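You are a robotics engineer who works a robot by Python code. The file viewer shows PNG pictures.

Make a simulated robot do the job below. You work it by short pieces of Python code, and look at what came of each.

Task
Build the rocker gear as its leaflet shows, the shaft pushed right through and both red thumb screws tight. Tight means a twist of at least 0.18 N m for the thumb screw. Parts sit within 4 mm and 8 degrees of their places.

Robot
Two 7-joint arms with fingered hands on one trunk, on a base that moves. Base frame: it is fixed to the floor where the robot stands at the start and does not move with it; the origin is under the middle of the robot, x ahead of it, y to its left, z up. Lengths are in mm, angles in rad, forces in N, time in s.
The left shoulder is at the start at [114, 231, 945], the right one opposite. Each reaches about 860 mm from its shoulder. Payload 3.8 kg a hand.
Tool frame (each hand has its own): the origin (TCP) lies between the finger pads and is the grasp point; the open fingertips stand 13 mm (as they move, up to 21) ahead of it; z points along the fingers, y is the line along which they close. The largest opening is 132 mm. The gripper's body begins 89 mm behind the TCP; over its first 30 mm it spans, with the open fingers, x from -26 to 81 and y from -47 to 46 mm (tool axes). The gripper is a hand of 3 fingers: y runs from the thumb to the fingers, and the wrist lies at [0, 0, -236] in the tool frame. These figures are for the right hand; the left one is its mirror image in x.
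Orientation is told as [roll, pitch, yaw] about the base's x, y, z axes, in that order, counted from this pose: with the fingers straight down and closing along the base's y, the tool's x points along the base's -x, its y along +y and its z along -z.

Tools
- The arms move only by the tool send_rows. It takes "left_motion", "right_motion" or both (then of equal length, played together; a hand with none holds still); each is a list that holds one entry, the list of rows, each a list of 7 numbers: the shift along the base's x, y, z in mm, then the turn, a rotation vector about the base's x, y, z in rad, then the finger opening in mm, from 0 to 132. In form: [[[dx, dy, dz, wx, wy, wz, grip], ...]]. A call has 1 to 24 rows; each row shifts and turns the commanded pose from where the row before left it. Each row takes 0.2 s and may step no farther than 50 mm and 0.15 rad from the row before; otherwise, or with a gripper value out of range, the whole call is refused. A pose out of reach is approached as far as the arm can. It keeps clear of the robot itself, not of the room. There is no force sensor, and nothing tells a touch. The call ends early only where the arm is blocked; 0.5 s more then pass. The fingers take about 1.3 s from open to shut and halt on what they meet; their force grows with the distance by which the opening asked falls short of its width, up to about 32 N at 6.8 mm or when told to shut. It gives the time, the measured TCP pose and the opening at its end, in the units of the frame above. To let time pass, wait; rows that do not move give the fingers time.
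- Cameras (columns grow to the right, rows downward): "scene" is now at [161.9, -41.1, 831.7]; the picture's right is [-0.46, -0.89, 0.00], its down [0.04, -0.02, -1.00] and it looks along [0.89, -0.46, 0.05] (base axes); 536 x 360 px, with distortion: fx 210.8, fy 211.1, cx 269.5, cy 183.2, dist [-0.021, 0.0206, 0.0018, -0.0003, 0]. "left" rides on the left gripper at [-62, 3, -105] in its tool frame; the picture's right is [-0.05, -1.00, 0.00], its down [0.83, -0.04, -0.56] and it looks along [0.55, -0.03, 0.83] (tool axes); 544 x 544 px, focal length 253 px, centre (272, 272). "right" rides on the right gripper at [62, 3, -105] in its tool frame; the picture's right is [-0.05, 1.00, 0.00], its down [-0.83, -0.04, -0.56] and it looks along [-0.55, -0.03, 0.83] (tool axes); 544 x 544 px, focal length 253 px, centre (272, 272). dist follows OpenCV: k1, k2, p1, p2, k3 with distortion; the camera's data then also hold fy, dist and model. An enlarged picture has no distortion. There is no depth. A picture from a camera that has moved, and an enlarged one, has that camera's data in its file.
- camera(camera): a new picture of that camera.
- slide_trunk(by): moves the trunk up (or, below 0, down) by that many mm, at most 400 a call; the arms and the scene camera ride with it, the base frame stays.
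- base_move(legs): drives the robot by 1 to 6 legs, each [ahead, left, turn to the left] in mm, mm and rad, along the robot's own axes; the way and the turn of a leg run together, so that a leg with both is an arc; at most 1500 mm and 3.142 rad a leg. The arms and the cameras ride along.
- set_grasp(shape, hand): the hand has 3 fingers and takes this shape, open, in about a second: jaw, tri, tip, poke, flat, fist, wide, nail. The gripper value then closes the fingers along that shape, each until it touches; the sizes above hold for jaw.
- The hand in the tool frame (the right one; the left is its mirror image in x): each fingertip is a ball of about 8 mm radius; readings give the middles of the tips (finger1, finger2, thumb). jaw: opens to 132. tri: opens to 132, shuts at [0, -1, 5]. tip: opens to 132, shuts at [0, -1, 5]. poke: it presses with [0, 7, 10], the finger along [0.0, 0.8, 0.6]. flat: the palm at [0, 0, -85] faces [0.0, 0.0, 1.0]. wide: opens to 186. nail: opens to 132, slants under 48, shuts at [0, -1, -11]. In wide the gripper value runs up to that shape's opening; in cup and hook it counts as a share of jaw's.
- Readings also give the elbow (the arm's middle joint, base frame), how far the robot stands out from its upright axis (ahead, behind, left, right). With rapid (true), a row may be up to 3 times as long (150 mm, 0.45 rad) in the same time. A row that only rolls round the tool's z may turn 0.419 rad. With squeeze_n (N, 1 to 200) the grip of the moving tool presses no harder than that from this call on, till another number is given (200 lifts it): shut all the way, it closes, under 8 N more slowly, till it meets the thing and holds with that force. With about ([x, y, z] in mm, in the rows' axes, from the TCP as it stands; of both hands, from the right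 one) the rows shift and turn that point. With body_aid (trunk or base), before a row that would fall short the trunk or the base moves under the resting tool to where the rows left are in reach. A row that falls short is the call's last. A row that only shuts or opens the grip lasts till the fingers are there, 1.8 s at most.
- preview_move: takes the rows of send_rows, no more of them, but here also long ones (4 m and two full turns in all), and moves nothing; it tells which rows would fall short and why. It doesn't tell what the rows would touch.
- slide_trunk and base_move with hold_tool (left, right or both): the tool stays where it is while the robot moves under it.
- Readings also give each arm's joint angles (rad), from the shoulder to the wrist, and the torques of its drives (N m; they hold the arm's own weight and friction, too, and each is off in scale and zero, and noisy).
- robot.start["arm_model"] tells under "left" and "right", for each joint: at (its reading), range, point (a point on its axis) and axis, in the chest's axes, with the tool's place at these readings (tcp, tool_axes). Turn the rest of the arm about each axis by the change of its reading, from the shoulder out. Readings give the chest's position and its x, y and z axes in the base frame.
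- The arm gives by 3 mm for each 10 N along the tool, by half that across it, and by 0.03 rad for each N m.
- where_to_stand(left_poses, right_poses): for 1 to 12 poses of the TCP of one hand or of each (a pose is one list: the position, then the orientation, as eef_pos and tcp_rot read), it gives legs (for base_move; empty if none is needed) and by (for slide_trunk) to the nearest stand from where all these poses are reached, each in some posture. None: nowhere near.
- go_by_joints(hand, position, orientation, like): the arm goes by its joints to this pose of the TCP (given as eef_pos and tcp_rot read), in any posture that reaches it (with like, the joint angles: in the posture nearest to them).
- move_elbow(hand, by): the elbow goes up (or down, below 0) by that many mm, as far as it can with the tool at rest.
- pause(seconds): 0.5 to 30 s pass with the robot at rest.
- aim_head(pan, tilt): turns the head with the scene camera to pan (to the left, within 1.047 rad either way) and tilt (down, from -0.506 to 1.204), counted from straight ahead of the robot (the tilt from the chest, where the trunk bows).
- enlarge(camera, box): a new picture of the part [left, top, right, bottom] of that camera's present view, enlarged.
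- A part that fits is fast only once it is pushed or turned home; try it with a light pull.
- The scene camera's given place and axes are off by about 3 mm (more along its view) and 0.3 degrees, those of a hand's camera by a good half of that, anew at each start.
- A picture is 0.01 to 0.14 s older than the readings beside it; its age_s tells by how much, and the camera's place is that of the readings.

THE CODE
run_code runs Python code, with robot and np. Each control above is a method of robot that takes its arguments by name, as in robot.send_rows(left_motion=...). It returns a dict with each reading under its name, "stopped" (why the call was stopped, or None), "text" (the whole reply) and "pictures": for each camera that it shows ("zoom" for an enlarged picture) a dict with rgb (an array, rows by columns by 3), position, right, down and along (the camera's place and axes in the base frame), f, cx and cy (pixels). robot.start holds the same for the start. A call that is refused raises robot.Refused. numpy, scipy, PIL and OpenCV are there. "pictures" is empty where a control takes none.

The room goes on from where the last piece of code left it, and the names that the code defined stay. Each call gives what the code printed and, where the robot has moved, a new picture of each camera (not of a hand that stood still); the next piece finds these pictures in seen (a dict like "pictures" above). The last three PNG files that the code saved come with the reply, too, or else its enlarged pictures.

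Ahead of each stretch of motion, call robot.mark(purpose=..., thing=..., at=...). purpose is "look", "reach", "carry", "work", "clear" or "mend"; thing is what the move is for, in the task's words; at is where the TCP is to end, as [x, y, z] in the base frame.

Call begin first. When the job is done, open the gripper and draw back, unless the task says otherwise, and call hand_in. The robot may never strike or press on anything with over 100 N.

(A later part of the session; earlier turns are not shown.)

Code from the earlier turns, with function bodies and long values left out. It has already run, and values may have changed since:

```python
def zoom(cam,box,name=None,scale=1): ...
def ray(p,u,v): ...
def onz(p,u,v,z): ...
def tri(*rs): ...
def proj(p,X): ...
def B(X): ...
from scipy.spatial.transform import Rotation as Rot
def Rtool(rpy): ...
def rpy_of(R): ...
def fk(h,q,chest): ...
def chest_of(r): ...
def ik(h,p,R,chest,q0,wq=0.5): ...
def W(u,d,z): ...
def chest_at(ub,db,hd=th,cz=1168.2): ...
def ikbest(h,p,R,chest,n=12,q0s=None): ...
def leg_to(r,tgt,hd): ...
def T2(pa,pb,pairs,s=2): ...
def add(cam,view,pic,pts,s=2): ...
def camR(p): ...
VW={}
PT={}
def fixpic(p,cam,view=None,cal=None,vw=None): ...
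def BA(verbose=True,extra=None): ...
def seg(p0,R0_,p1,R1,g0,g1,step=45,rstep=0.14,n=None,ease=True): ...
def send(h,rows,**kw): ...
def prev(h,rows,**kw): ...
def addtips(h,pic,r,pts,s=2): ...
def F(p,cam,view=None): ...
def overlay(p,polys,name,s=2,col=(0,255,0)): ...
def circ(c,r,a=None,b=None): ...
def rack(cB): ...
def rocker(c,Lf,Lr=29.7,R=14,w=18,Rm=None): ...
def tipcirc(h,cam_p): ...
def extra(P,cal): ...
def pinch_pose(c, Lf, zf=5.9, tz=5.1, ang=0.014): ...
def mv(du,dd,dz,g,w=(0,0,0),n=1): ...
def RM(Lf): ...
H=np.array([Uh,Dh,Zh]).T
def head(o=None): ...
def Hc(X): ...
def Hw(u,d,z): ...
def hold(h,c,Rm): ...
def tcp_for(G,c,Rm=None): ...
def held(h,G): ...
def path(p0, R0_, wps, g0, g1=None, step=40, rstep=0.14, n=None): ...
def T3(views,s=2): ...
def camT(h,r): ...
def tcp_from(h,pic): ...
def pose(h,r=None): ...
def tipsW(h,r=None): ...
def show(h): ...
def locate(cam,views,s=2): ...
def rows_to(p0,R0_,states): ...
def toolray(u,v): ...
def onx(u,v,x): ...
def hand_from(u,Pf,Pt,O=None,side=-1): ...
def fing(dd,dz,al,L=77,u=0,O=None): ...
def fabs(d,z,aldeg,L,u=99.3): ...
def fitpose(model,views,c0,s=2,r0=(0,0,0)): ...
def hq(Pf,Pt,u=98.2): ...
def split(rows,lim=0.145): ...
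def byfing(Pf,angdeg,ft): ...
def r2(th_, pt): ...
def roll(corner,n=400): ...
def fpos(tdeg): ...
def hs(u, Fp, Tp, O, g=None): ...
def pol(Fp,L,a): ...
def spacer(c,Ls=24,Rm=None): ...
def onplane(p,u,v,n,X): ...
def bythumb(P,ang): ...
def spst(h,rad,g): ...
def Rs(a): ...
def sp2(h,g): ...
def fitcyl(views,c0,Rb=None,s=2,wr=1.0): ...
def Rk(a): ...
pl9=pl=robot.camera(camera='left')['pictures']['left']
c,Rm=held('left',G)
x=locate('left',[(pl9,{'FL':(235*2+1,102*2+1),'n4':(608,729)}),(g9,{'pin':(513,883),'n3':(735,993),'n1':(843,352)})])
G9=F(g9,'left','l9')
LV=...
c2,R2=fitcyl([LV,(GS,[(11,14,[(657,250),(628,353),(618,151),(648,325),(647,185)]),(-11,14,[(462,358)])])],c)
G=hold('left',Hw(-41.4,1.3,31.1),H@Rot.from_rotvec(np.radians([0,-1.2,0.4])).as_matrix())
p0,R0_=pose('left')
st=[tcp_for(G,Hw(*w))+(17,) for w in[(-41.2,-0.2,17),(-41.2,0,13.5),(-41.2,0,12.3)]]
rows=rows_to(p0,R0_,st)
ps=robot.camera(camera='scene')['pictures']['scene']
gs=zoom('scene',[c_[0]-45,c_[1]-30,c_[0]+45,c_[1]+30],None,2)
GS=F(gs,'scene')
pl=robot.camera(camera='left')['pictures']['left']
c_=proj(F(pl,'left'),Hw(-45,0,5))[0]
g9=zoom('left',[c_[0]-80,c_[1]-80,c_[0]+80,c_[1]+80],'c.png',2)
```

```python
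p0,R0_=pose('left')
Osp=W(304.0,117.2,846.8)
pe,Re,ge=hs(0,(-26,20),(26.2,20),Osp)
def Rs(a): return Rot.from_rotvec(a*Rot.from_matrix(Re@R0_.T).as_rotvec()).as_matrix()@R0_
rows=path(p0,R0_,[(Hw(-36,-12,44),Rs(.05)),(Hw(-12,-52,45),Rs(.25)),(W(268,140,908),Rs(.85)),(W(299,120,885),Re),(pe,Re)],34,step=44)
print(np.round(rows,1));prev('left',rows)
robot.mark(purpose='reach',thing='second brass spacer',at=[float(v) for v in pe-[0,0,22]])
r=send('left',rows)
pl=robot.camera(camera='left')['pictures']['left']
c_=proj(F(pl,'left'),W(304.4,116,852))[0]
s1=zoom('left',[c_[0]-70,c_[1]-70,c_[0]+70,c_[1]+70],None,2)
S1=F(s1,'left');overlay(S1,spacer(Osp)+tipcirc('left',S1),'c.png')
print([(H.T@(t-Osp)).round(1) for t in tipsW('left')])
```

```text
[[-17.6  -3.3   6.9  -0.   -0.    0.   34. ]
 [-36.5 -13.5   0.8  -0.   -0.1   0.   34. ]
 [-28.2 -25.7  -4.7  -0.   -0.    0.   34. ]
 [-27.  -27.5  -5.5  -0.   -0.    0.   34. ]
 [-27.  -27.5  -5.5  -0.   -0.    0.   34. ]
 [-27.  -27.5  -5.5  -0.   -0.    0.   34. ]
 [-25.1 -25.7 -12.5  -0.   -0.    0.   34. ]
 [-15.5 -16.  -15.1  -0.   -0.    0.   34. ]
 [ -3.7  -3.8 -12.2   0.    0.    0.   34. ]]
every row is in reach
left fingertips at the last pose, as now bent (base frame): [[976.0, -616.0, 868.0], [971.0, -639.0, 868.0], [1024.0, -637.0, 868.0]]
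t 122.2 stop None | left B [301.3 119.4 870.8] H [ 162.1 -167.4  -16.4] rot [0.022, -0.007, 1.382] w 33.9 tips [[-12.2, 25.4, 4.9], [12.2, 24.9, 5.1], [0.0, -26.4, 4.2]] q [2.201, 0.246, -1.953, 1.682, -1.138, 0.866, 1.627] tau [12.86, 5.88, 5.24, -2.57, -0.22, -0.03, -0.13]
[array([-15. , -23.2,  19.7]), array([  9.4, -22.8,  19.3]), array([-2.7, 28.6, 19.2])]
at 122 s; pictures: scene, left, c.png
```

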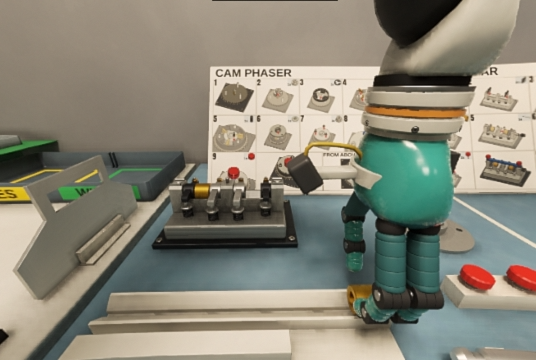

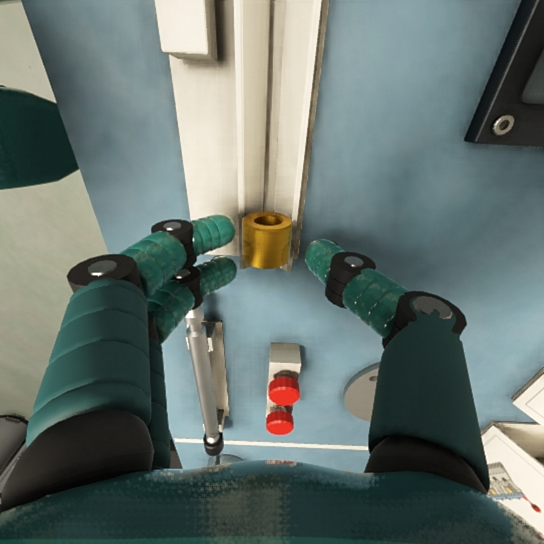

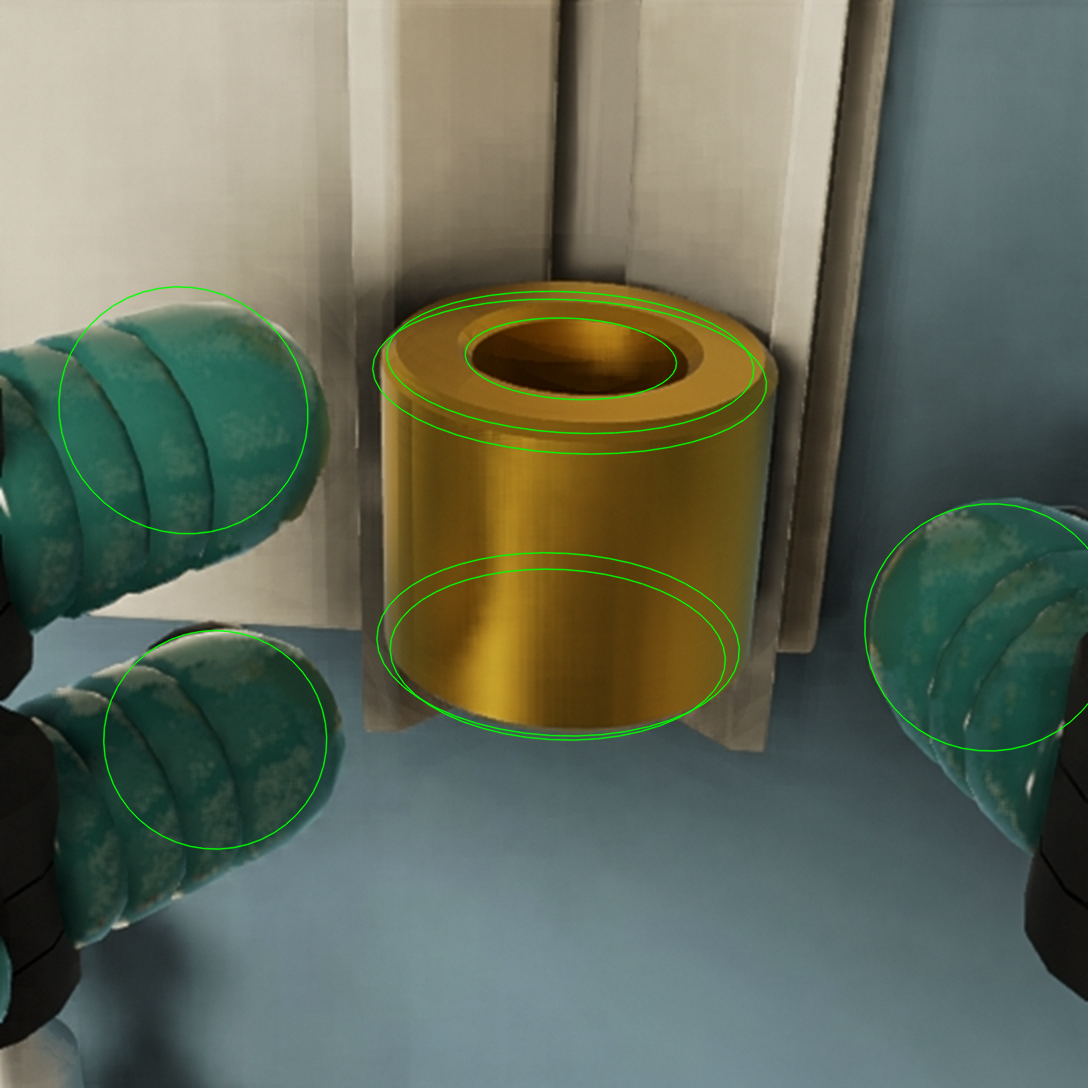

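```python
Osp=W(303.3,117.9,846.7)
p0,R0_=pose('left')
st=[sp2(11,34),sp2(1.5,34),sp2(-2.8,34),sp2(-2.8,17),sp2(-2.8,17)]
r=send('left',rows_to(p0,R0_,st),squeeze_n=10)
print([(H.T@(t-Osp)).round(1) for t in tipsW('left')])
zt=np.mean([(t-Osp)[2] for t in tipsW('left')])
if zt<-1 and 20<r['left_width']<27:
    robot.mark(purpose='carry',thing='brass spacer to the right gap',at=[float(v) for v in Hw(41,0,16)])
    r=send('left',mv(0,0,1.5,17)+mv(0,0,3,17)+mv(0,0,7,17)+mv(0,1,12,17)+mv(-1,2,8,17))
pl=robot.camera(camera='left')['pictures']['left']
c_=proj(F(pl,'left'),pose('left')[0])[0]
s3=zoom('left',[c_[0]-70,c_[1]-70,c_[0]+70,c_[1]+70],None,2)
S3=F(s3,'left');c,Rm=held('left',G);overlay(S3,spacer(c,Rm=Rm.T)+tipcirc('left',S3),'c.png')
```

```text
t 124.2 stop None | left B [305.2 116.  848.7] H [ 166.  -170.9  -38.5] rot [0.022, 0.003, 1.381] w 26.3 tips [[-12.2, 19.9, 4.7], [11.0, 19.2, 5.7], [0.1, -22.4, 4.4]] q [2.171, 0.213, -1.979, 1.669, -1.169, 0.826, 1.649] tau [12.68, 5.84, 4.48, -1.91, -0.04, 0.02, -0.15]
[array([-10.4, -21.9,  -2.3]), array([ 12.8, -21.3,  -3.3]), array([ 2. , 20.4, -2.9])]
t 125.6 stop None | left B [306.3 117.4 881.4] H [ 167.1 -169.5   -5.8] rot [0.021, 0.002, 1.39] w 23.3 tips [[-12.0, 18.8, 5.3], [11.9, 19.4, 5.2], [-0.6, -19.8, 3.9]] q [2.215, 0.26, -1.936, 1.689, -1.127, 0.874, 1.632] tau [13.74, 6.61, 5.25, -3.0, -0.05, 0.06, -0.14]
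at 126 s; pictures: scene, left, c.png
```

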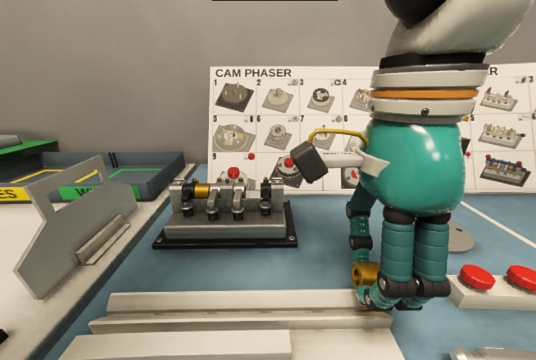

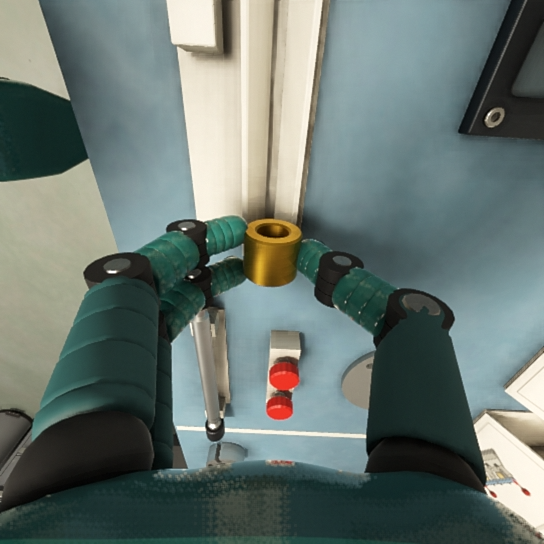

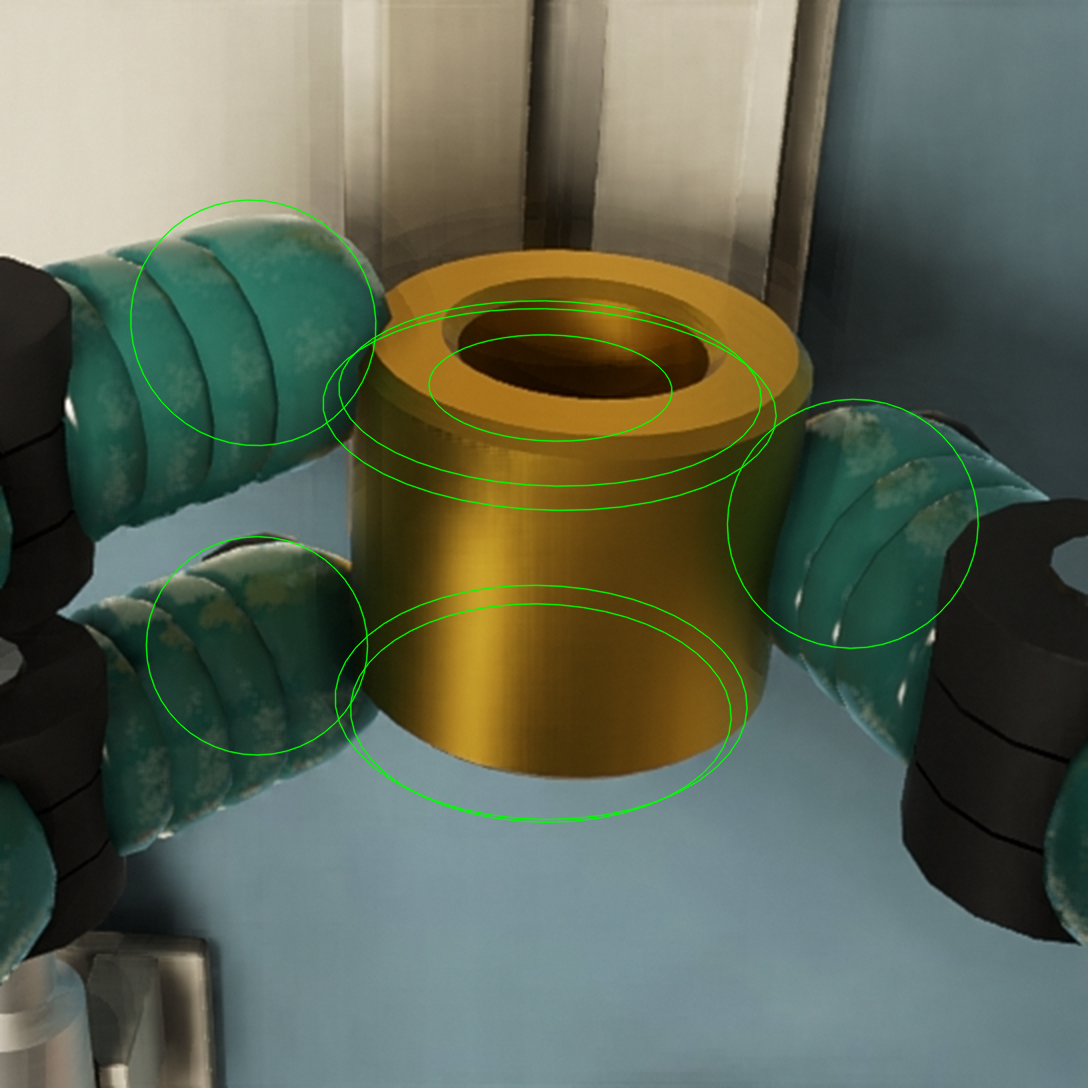

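```python
c,Rm=fitcyl([(S3,[(-12,13,[(799,352),(600,435),(470,412),(730,418),(560,249),(450,265),(700,275)]),(-11,14,[(812,380),(600,459),(470,441),(730,441)]),(11,14,[(580,778),(460,756),(700,753),(380,708),(760,700)])])],c)
overlay(S3,spacer(c,Rm=Rm.T),'c.png')
print([(Rm.T@(t-c)).round(1) for t in tipsW('left')])
```

```text
cyl B [304.66 118.8  878.74] H [ 165.54 -168.12   -8.46] roll,yaw deg [-0.1 -0.2] rms 0.08
[array([-10.2, -20.4,  -2.2]), array([ 13.7, -20.8,  -2.1]), array([ 0.8, 18.3, -1.6])]
at 126 s; pictures: c.png
```

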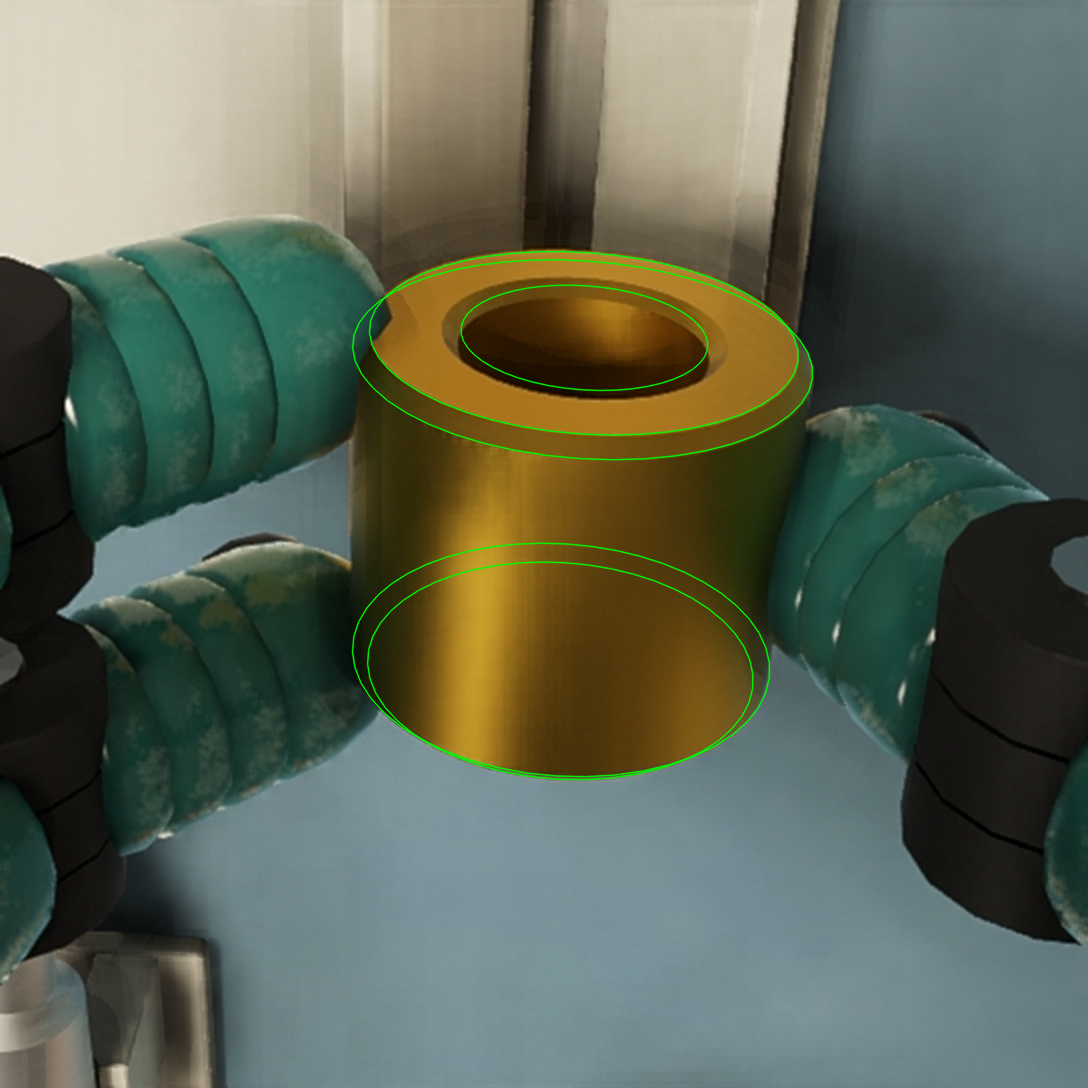

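```python
G=hold('left',c,Rm)
p0,R0_=pose('left')
Oa=H@np.array([1.2,-0.5,-0.3])
pe,Re=tcp_for(G,Hw(40.9,0,30.5)-Oa,Rk(1))
wps=[tcp_for(G,W(286,142,903),Rk(.2)),tcp_for(G,Hw(65,-65,43),Rk(.75)),tcp_for(G,Hw(42,-18,39),Rk(1)),(pe,Re)]
rows=path(p0,R0_,wps,17,step=30);prev('left',rows)
r=send('left',rows)
pl9=pl=robot.camera(camera='left')['pictures']['left']
c_=proj(F(pl,'left'),Hw(35,0,18))[0]
g9=zoom('left',[c_[0]-100,c_[1]-100,c_[0]+100,c_[1]+100],'c.png',2)
ps=robot.camera(camera='scene')['pictures']['scene']
c_=proj(F(ps,'scene'),Hw(41,-5,18))[0]
gs=zoom('scene',[c_[0]-45,c_[1]-30,c_[0]+45,c_[1]+30],'a.png',2)
GS=F(gs,'scene');c,Rm=held('left',G);overlay(GS,spacer(c+Oa,Rm=Rm.T),'b.png');print(Hc(c+Oa))
```

```text
every row is in reach
left fingertips at the last pose, as now bent (base frame): [[1172.0, -526.0, 922.0], [1168.0, -549.0, 923.0], [1206.0, -544.0, 910.0]]
t 128.0 stop None | left B [175.1 284.7 919.5] H [37.9 -0.8 32.3] rot [0.355, -0.0, 1.392] w 22.7 tips [[-12.7, 17.8, 4.9], [11.9, 19.4, 5.2], [-0.6, -19.8, 3.9]] q [1.908, 0.414, -1.826, 0.888, -0.852, 1.524, 0.744] tau [17.86, 5.1, 4.61, -3.09, 0.04, 0.29, -0.11]
[37.48 -0.8  29.01]
at 128 s; pictures: scene, left, c.png, a.png, b.png
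```

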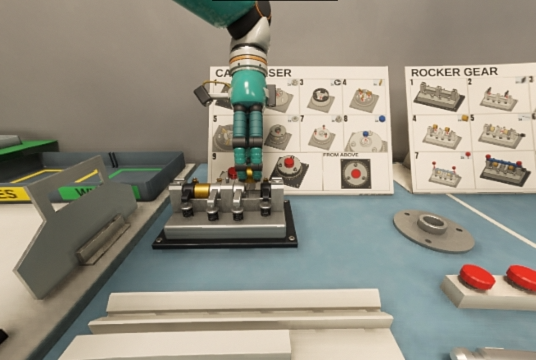

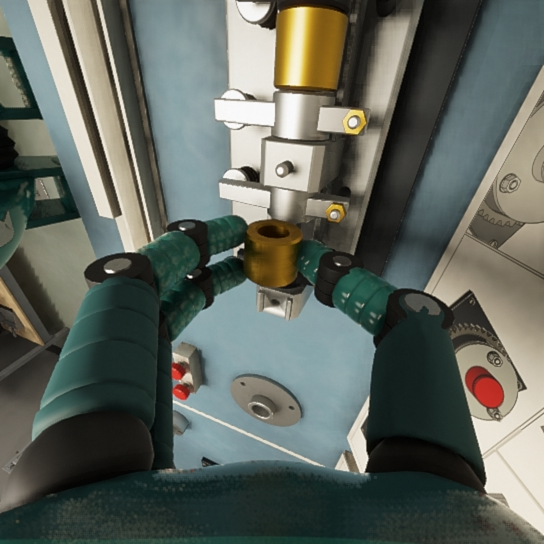

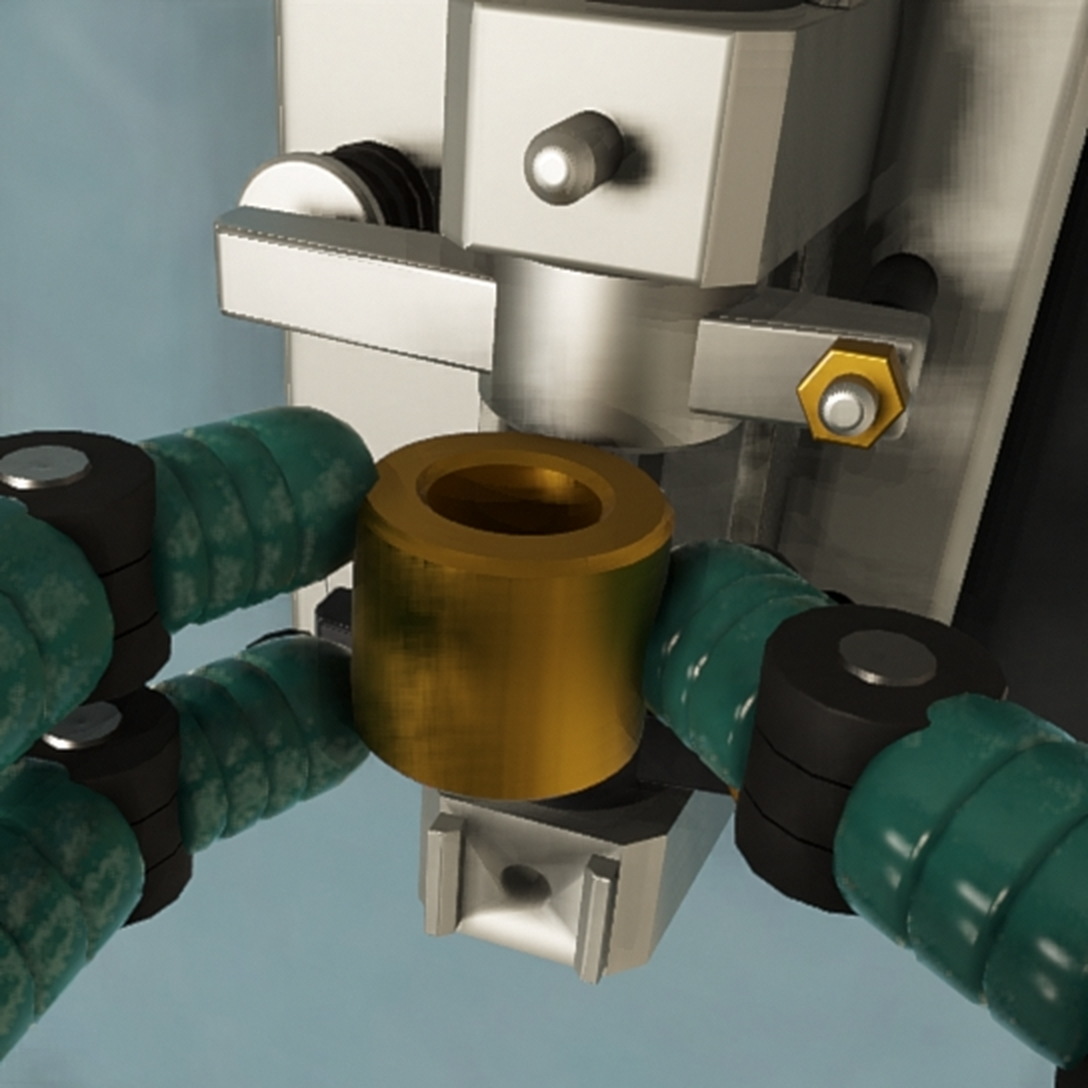

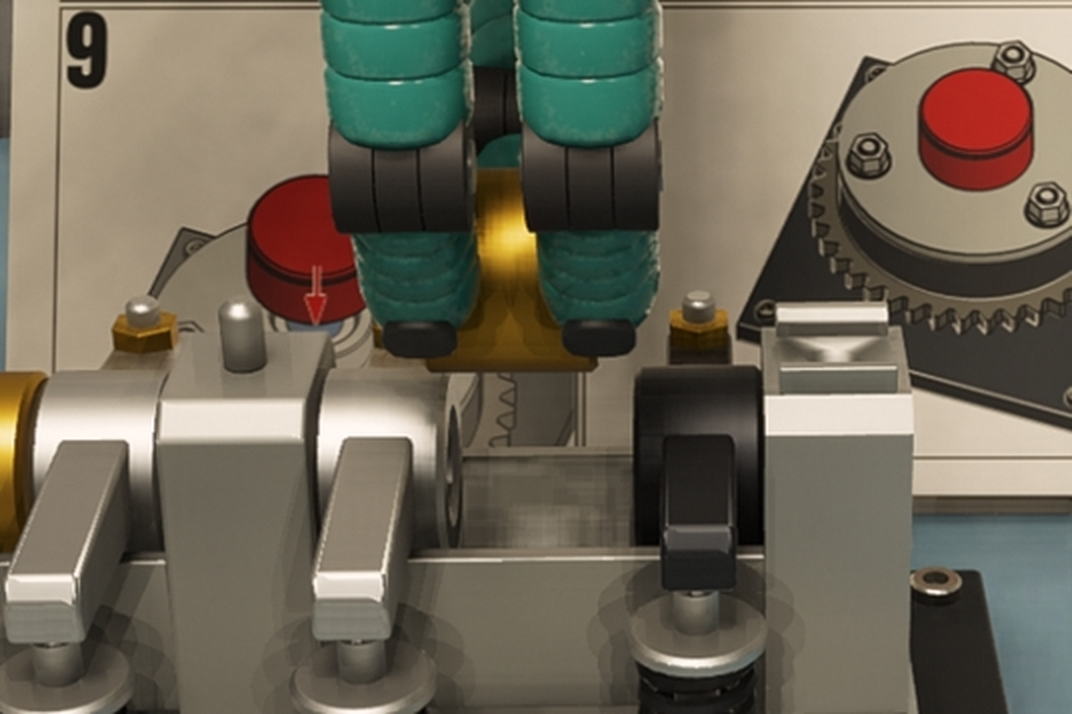

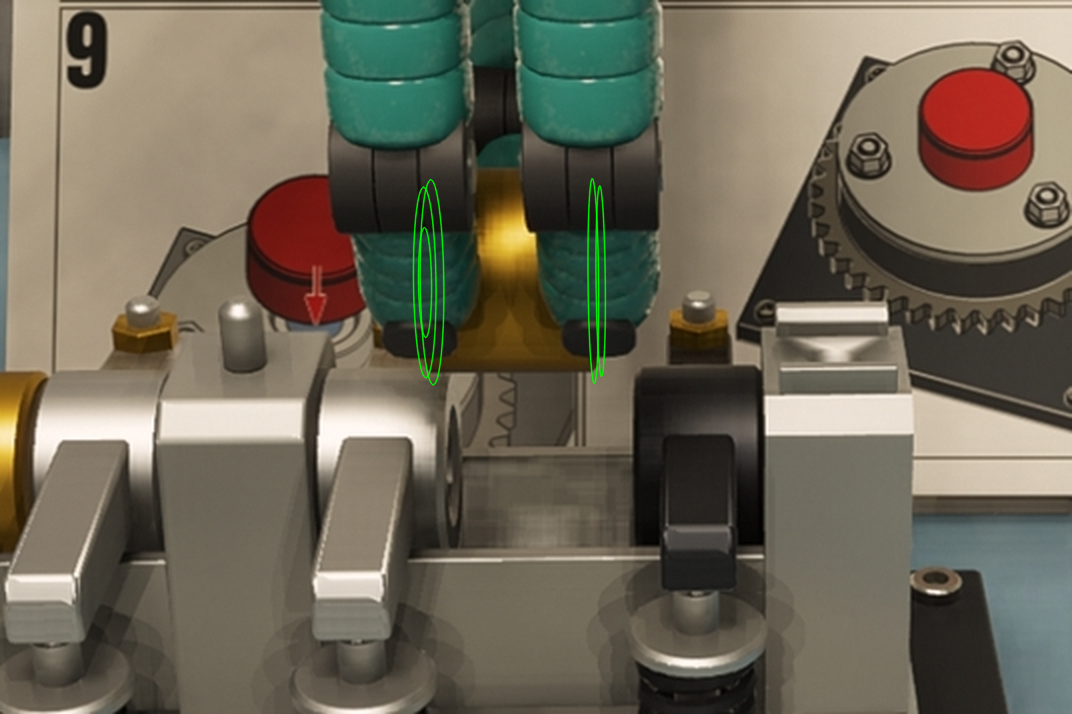

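```python
r=send('left',mv(2.2,0.5,-0.3,17)+mv(1.5,0.3,-1.0,17))
ps=robot.camera(camera='scene')['pictures']['scene']
c_=proj(F(ps,'scene'),Hw(41,-5,18))[0]
gs=zoom('scene',[c_[0]-30,c_[1]-20,c_[0]+30,c_[1]+20],None,2)
GS=F(gs,'scene');overlay(GS,spacer(Hw(40.9,0,29.2)),'b.png')
```

```text
t 128.6 stop None | left B [180.5 286.4 919.2] H [43.4  0.9 32. ] rot [0.353, -0.002, 1.391] w 22.7 tips [[-12.7, 17.8, 4.9], [11.9, 19.4, 5.2], [-0.6, -19.8, 3.9]] q [1.906, 0.396, -1.824, 0.867, -0.852, 1.529, 0.742] tau [17.54, 5.49, 4.93, -3.13, 0.13, 0.34, -0.09]
at 129 s; pictures: scene, left, b.png
```

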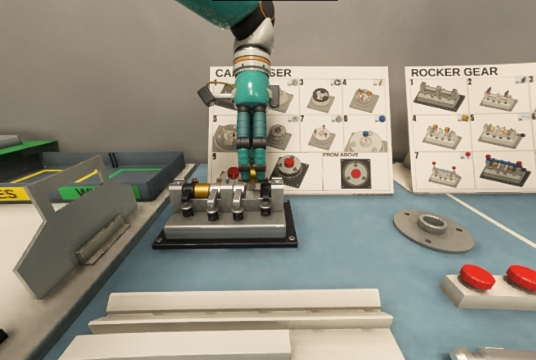

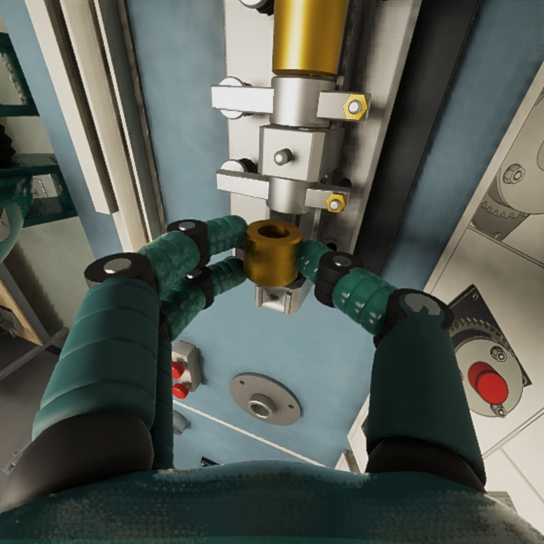

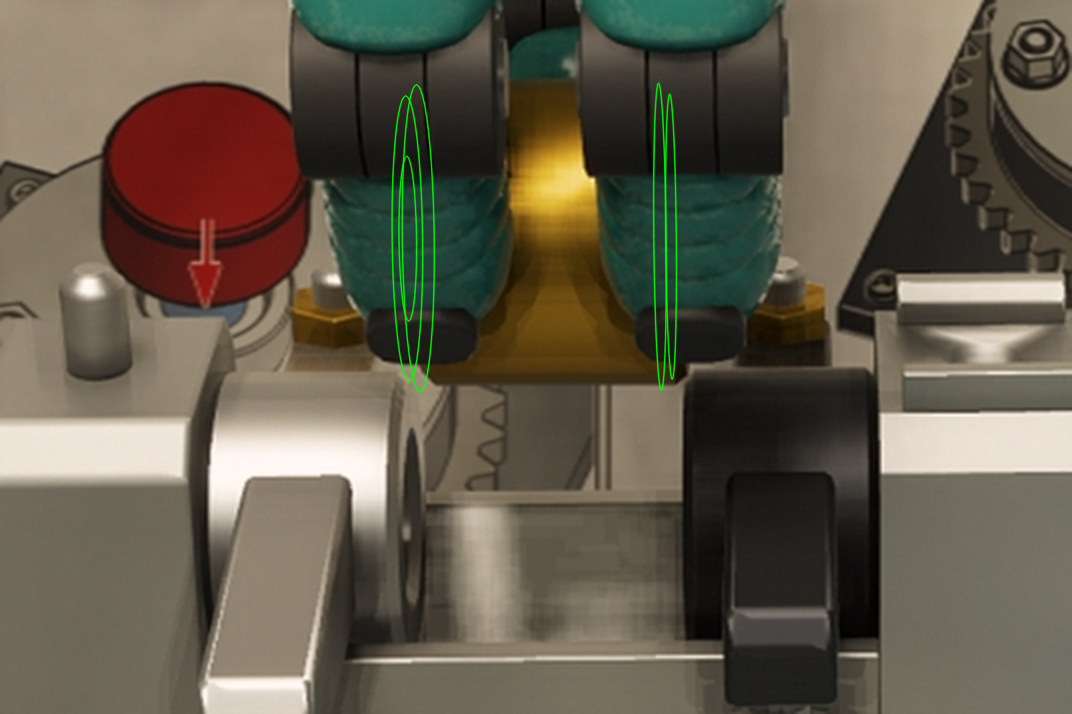

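```python
r=send('left',mv(-0.9,-0.4,-1.0,17)+mv(-0.1,-0.2,-3,17)+mv(0,0,-3.5,17))
ps=robot.camera(camera='scene')['pictures']['scene']
c_=proj(F(ps,'scene'),Hw(41,-5,18))[0]
gs=zoom('scene',[c_[0]-30,c_[1]-20,c_[0]+30,c_[1]+20],None,2)
GS=F(gs,'scene');overlay(GS,spacer(Hw(40.9,0,22.2)),'b.png')
```

```text
t 129.7 stop None | left B [178.8 286.8 911. ] H [41.7  1.4 23.8] rot [0.354, 0.0, 1.393] w 22.7 tips [[-12.7, 17.8, 4.9], [11.9, 19.4, 5.2], [-0.6, -19.8, 3.9]] q [1.895, 0.398, -1.827, 0.876, -0.857, 1.513, 0.744] tau [17.39, 5.67, 4.73, -2.89, 0.09, 0.29, -0.21]
at 130 s; pictures: scene, left, b.png
```

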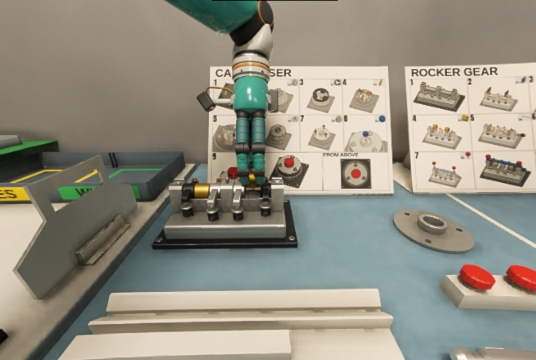

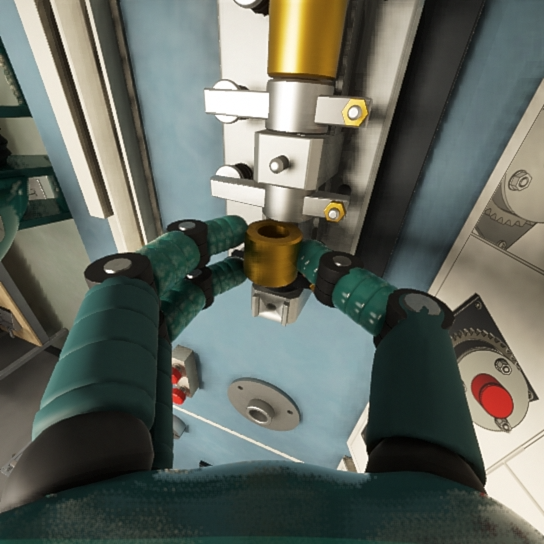

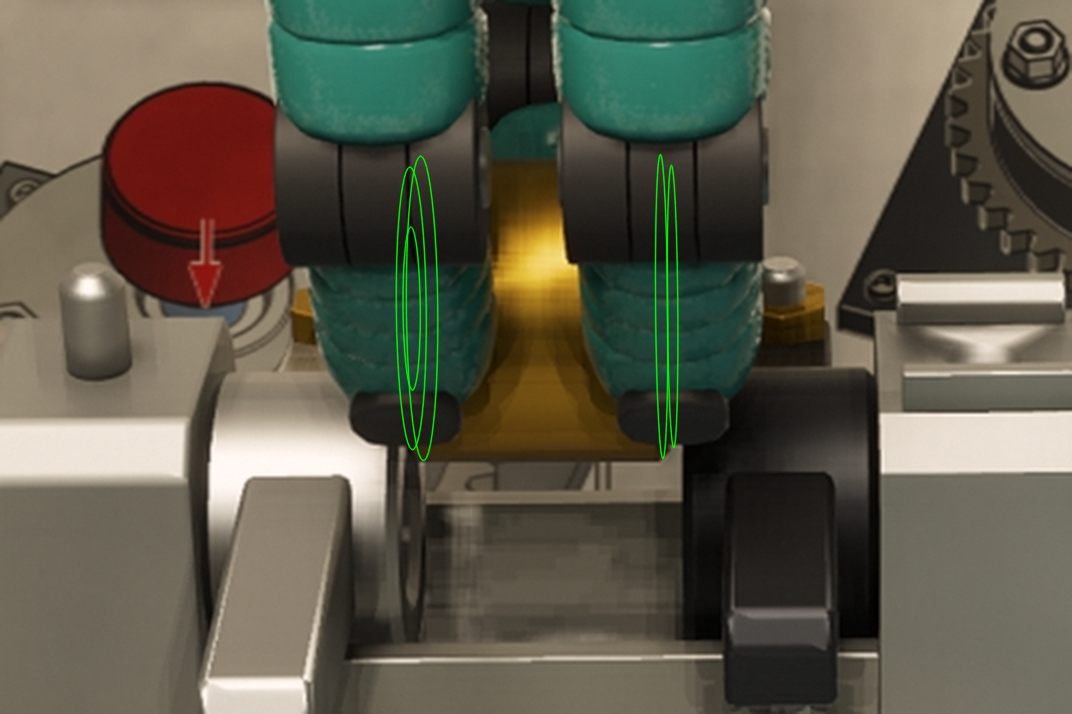

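```python
r=send('left',mv(0,-0.5,-4.5,17)+mv(0,-0.3,-3.7,17)+mv(0,0,-1.3,17))
robot.mark(purpose='clear',thing='brass spacer in the right gap',at=[float(v) for v in W(30,120,1020)])
r=send('left',mv(0,0,0,34)+mv(0,0.5,6,34)+mv(0,0.5,17,34))
ps=robot.camera(camera='scene')['pictures']['scene']
c_=proj(F(ps,'scene'),Hw(0,-5,5))[0]
gs=zoom('scene',[c_[0]-63,c_[1]-42,c_[0]+63,c_[1]+42],None,2);GS=F(gs,'scene')
overlay(GS,spacer(Hw(40.9,0,0)),'a.png')
z_=zoom('scene',[400,60,536,196],'b.png',2)
```

```text
t 130.6 stop None | left B [179.8 285.2 902.3] H [42.6 -0.3 15.1] rot [0.355, -0.001, 1.393] w 24.1 tips [[-11.2, 17.9, 4.3], [11.5, 17.7, 5.2], [0.3, -20.9, 4.4]] q [1.88, 0.387, -1.829, 0.864, -0.864, 1.503, 0.738] tau [17.65, 4.66, 4.74, -3.3, 0.11, 0.41, -0.16]
t 132.5 stop None | left B [178.2 286.5 923.7] H [41.   1.  36.5] rot [0.354, -0.0, 1.392] w 32.8 tips [[-12.0, 25.4, 5.5], [12.4, 25.4, 4.7], [0.3, -26.3, 4.4]] q [1.911, 0.403, -1.817, 0.869, -0.853, 1.538, 0.744] tau [18.14, 5.9, 4.73, -3.11, 0.07, 0.26, -0.11]
at 133 s; pictures: scene, left, a.png, b.png
```

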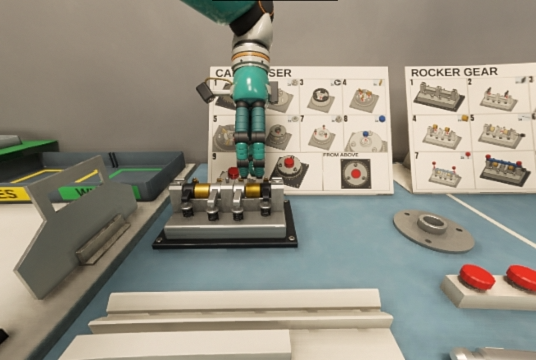

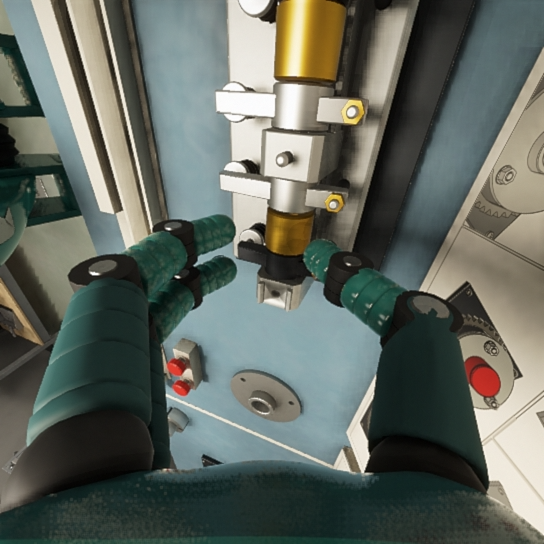

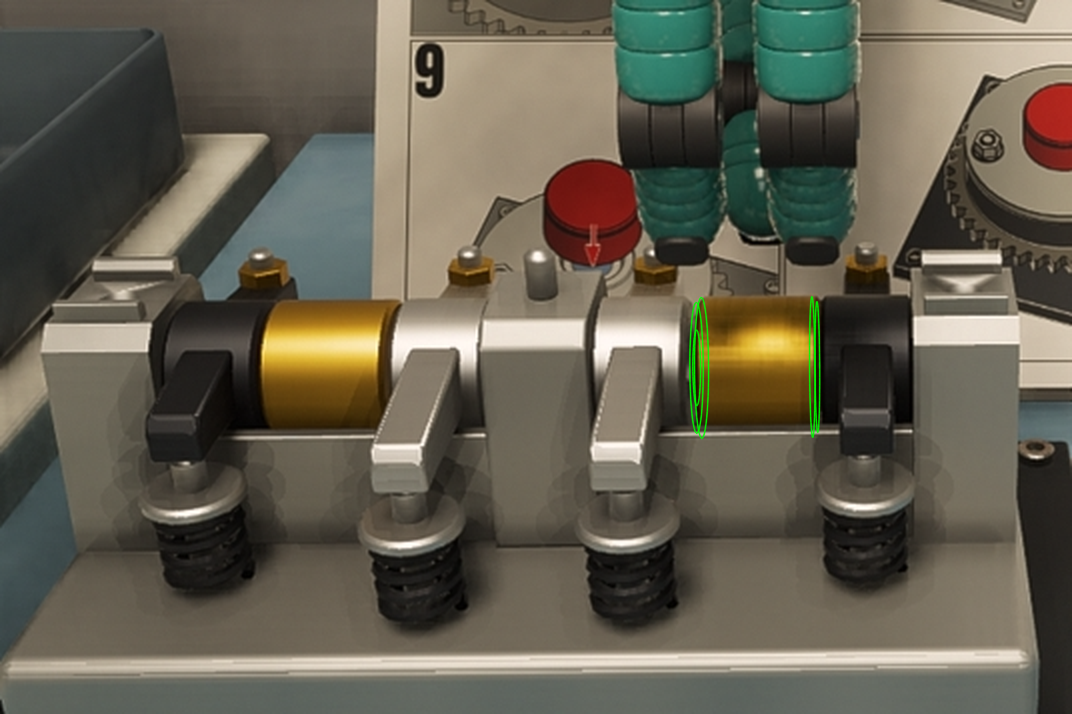

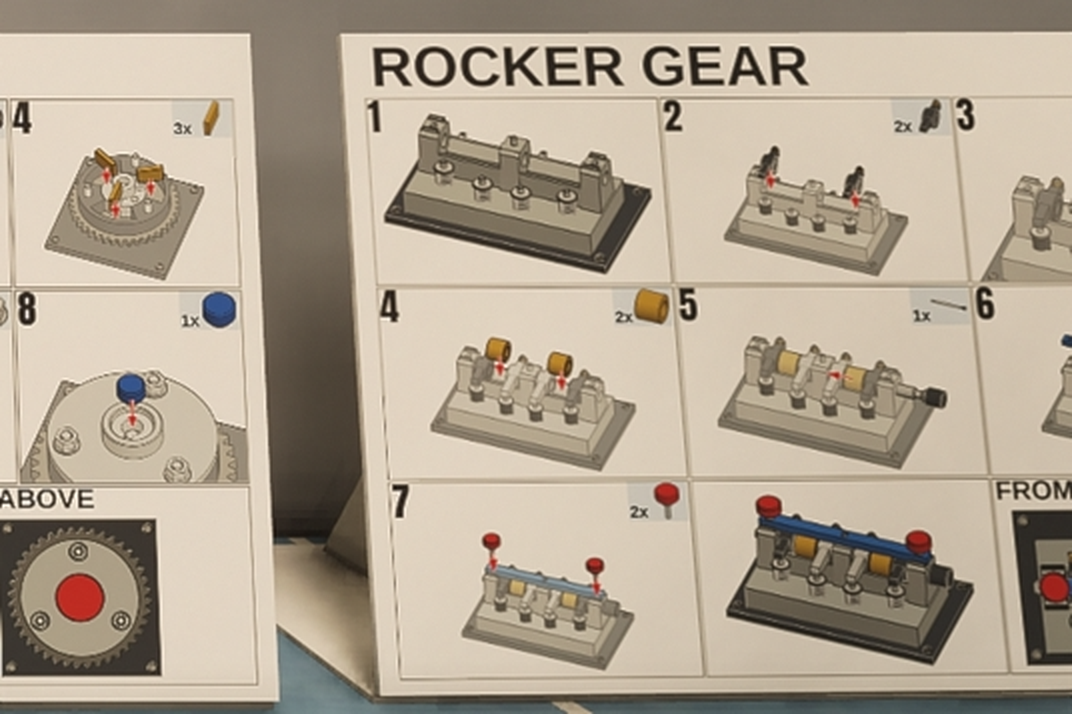

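```python
pr=robot.camera(camera='right')['pictures']['right'];PR=F(pr,'right')
print(B(PR['position']),proj(PR,W(360,67,845)),proj(PR,W(577,67,845)))
uv=proj(PR,[W(350,67,845),W(590,67,845)]);cc=uv.mean(0);hw=max(abs(uv[0]-uv[1]))/2+10
zs=zoom('right',[cc[0]-hw,cc[1]-hw,cc[0]+hw,cc[1]+hw],'a.png',2);ZS=F(zs,'right')
z_=zoom('scene',[400,62+78,536,196+4],None,2)
z_=zoom('scene',[480,108,536,146],'b.png',2)
z_=zoom('scene',[458,140,518,180],'c.png',2)
```

```text
[ 516.43   25.4  1415.04] [[353.55 123.1 ]] [[242.52 129.46]]
at 133 s; pictures: a.png, b.png, c.png
```

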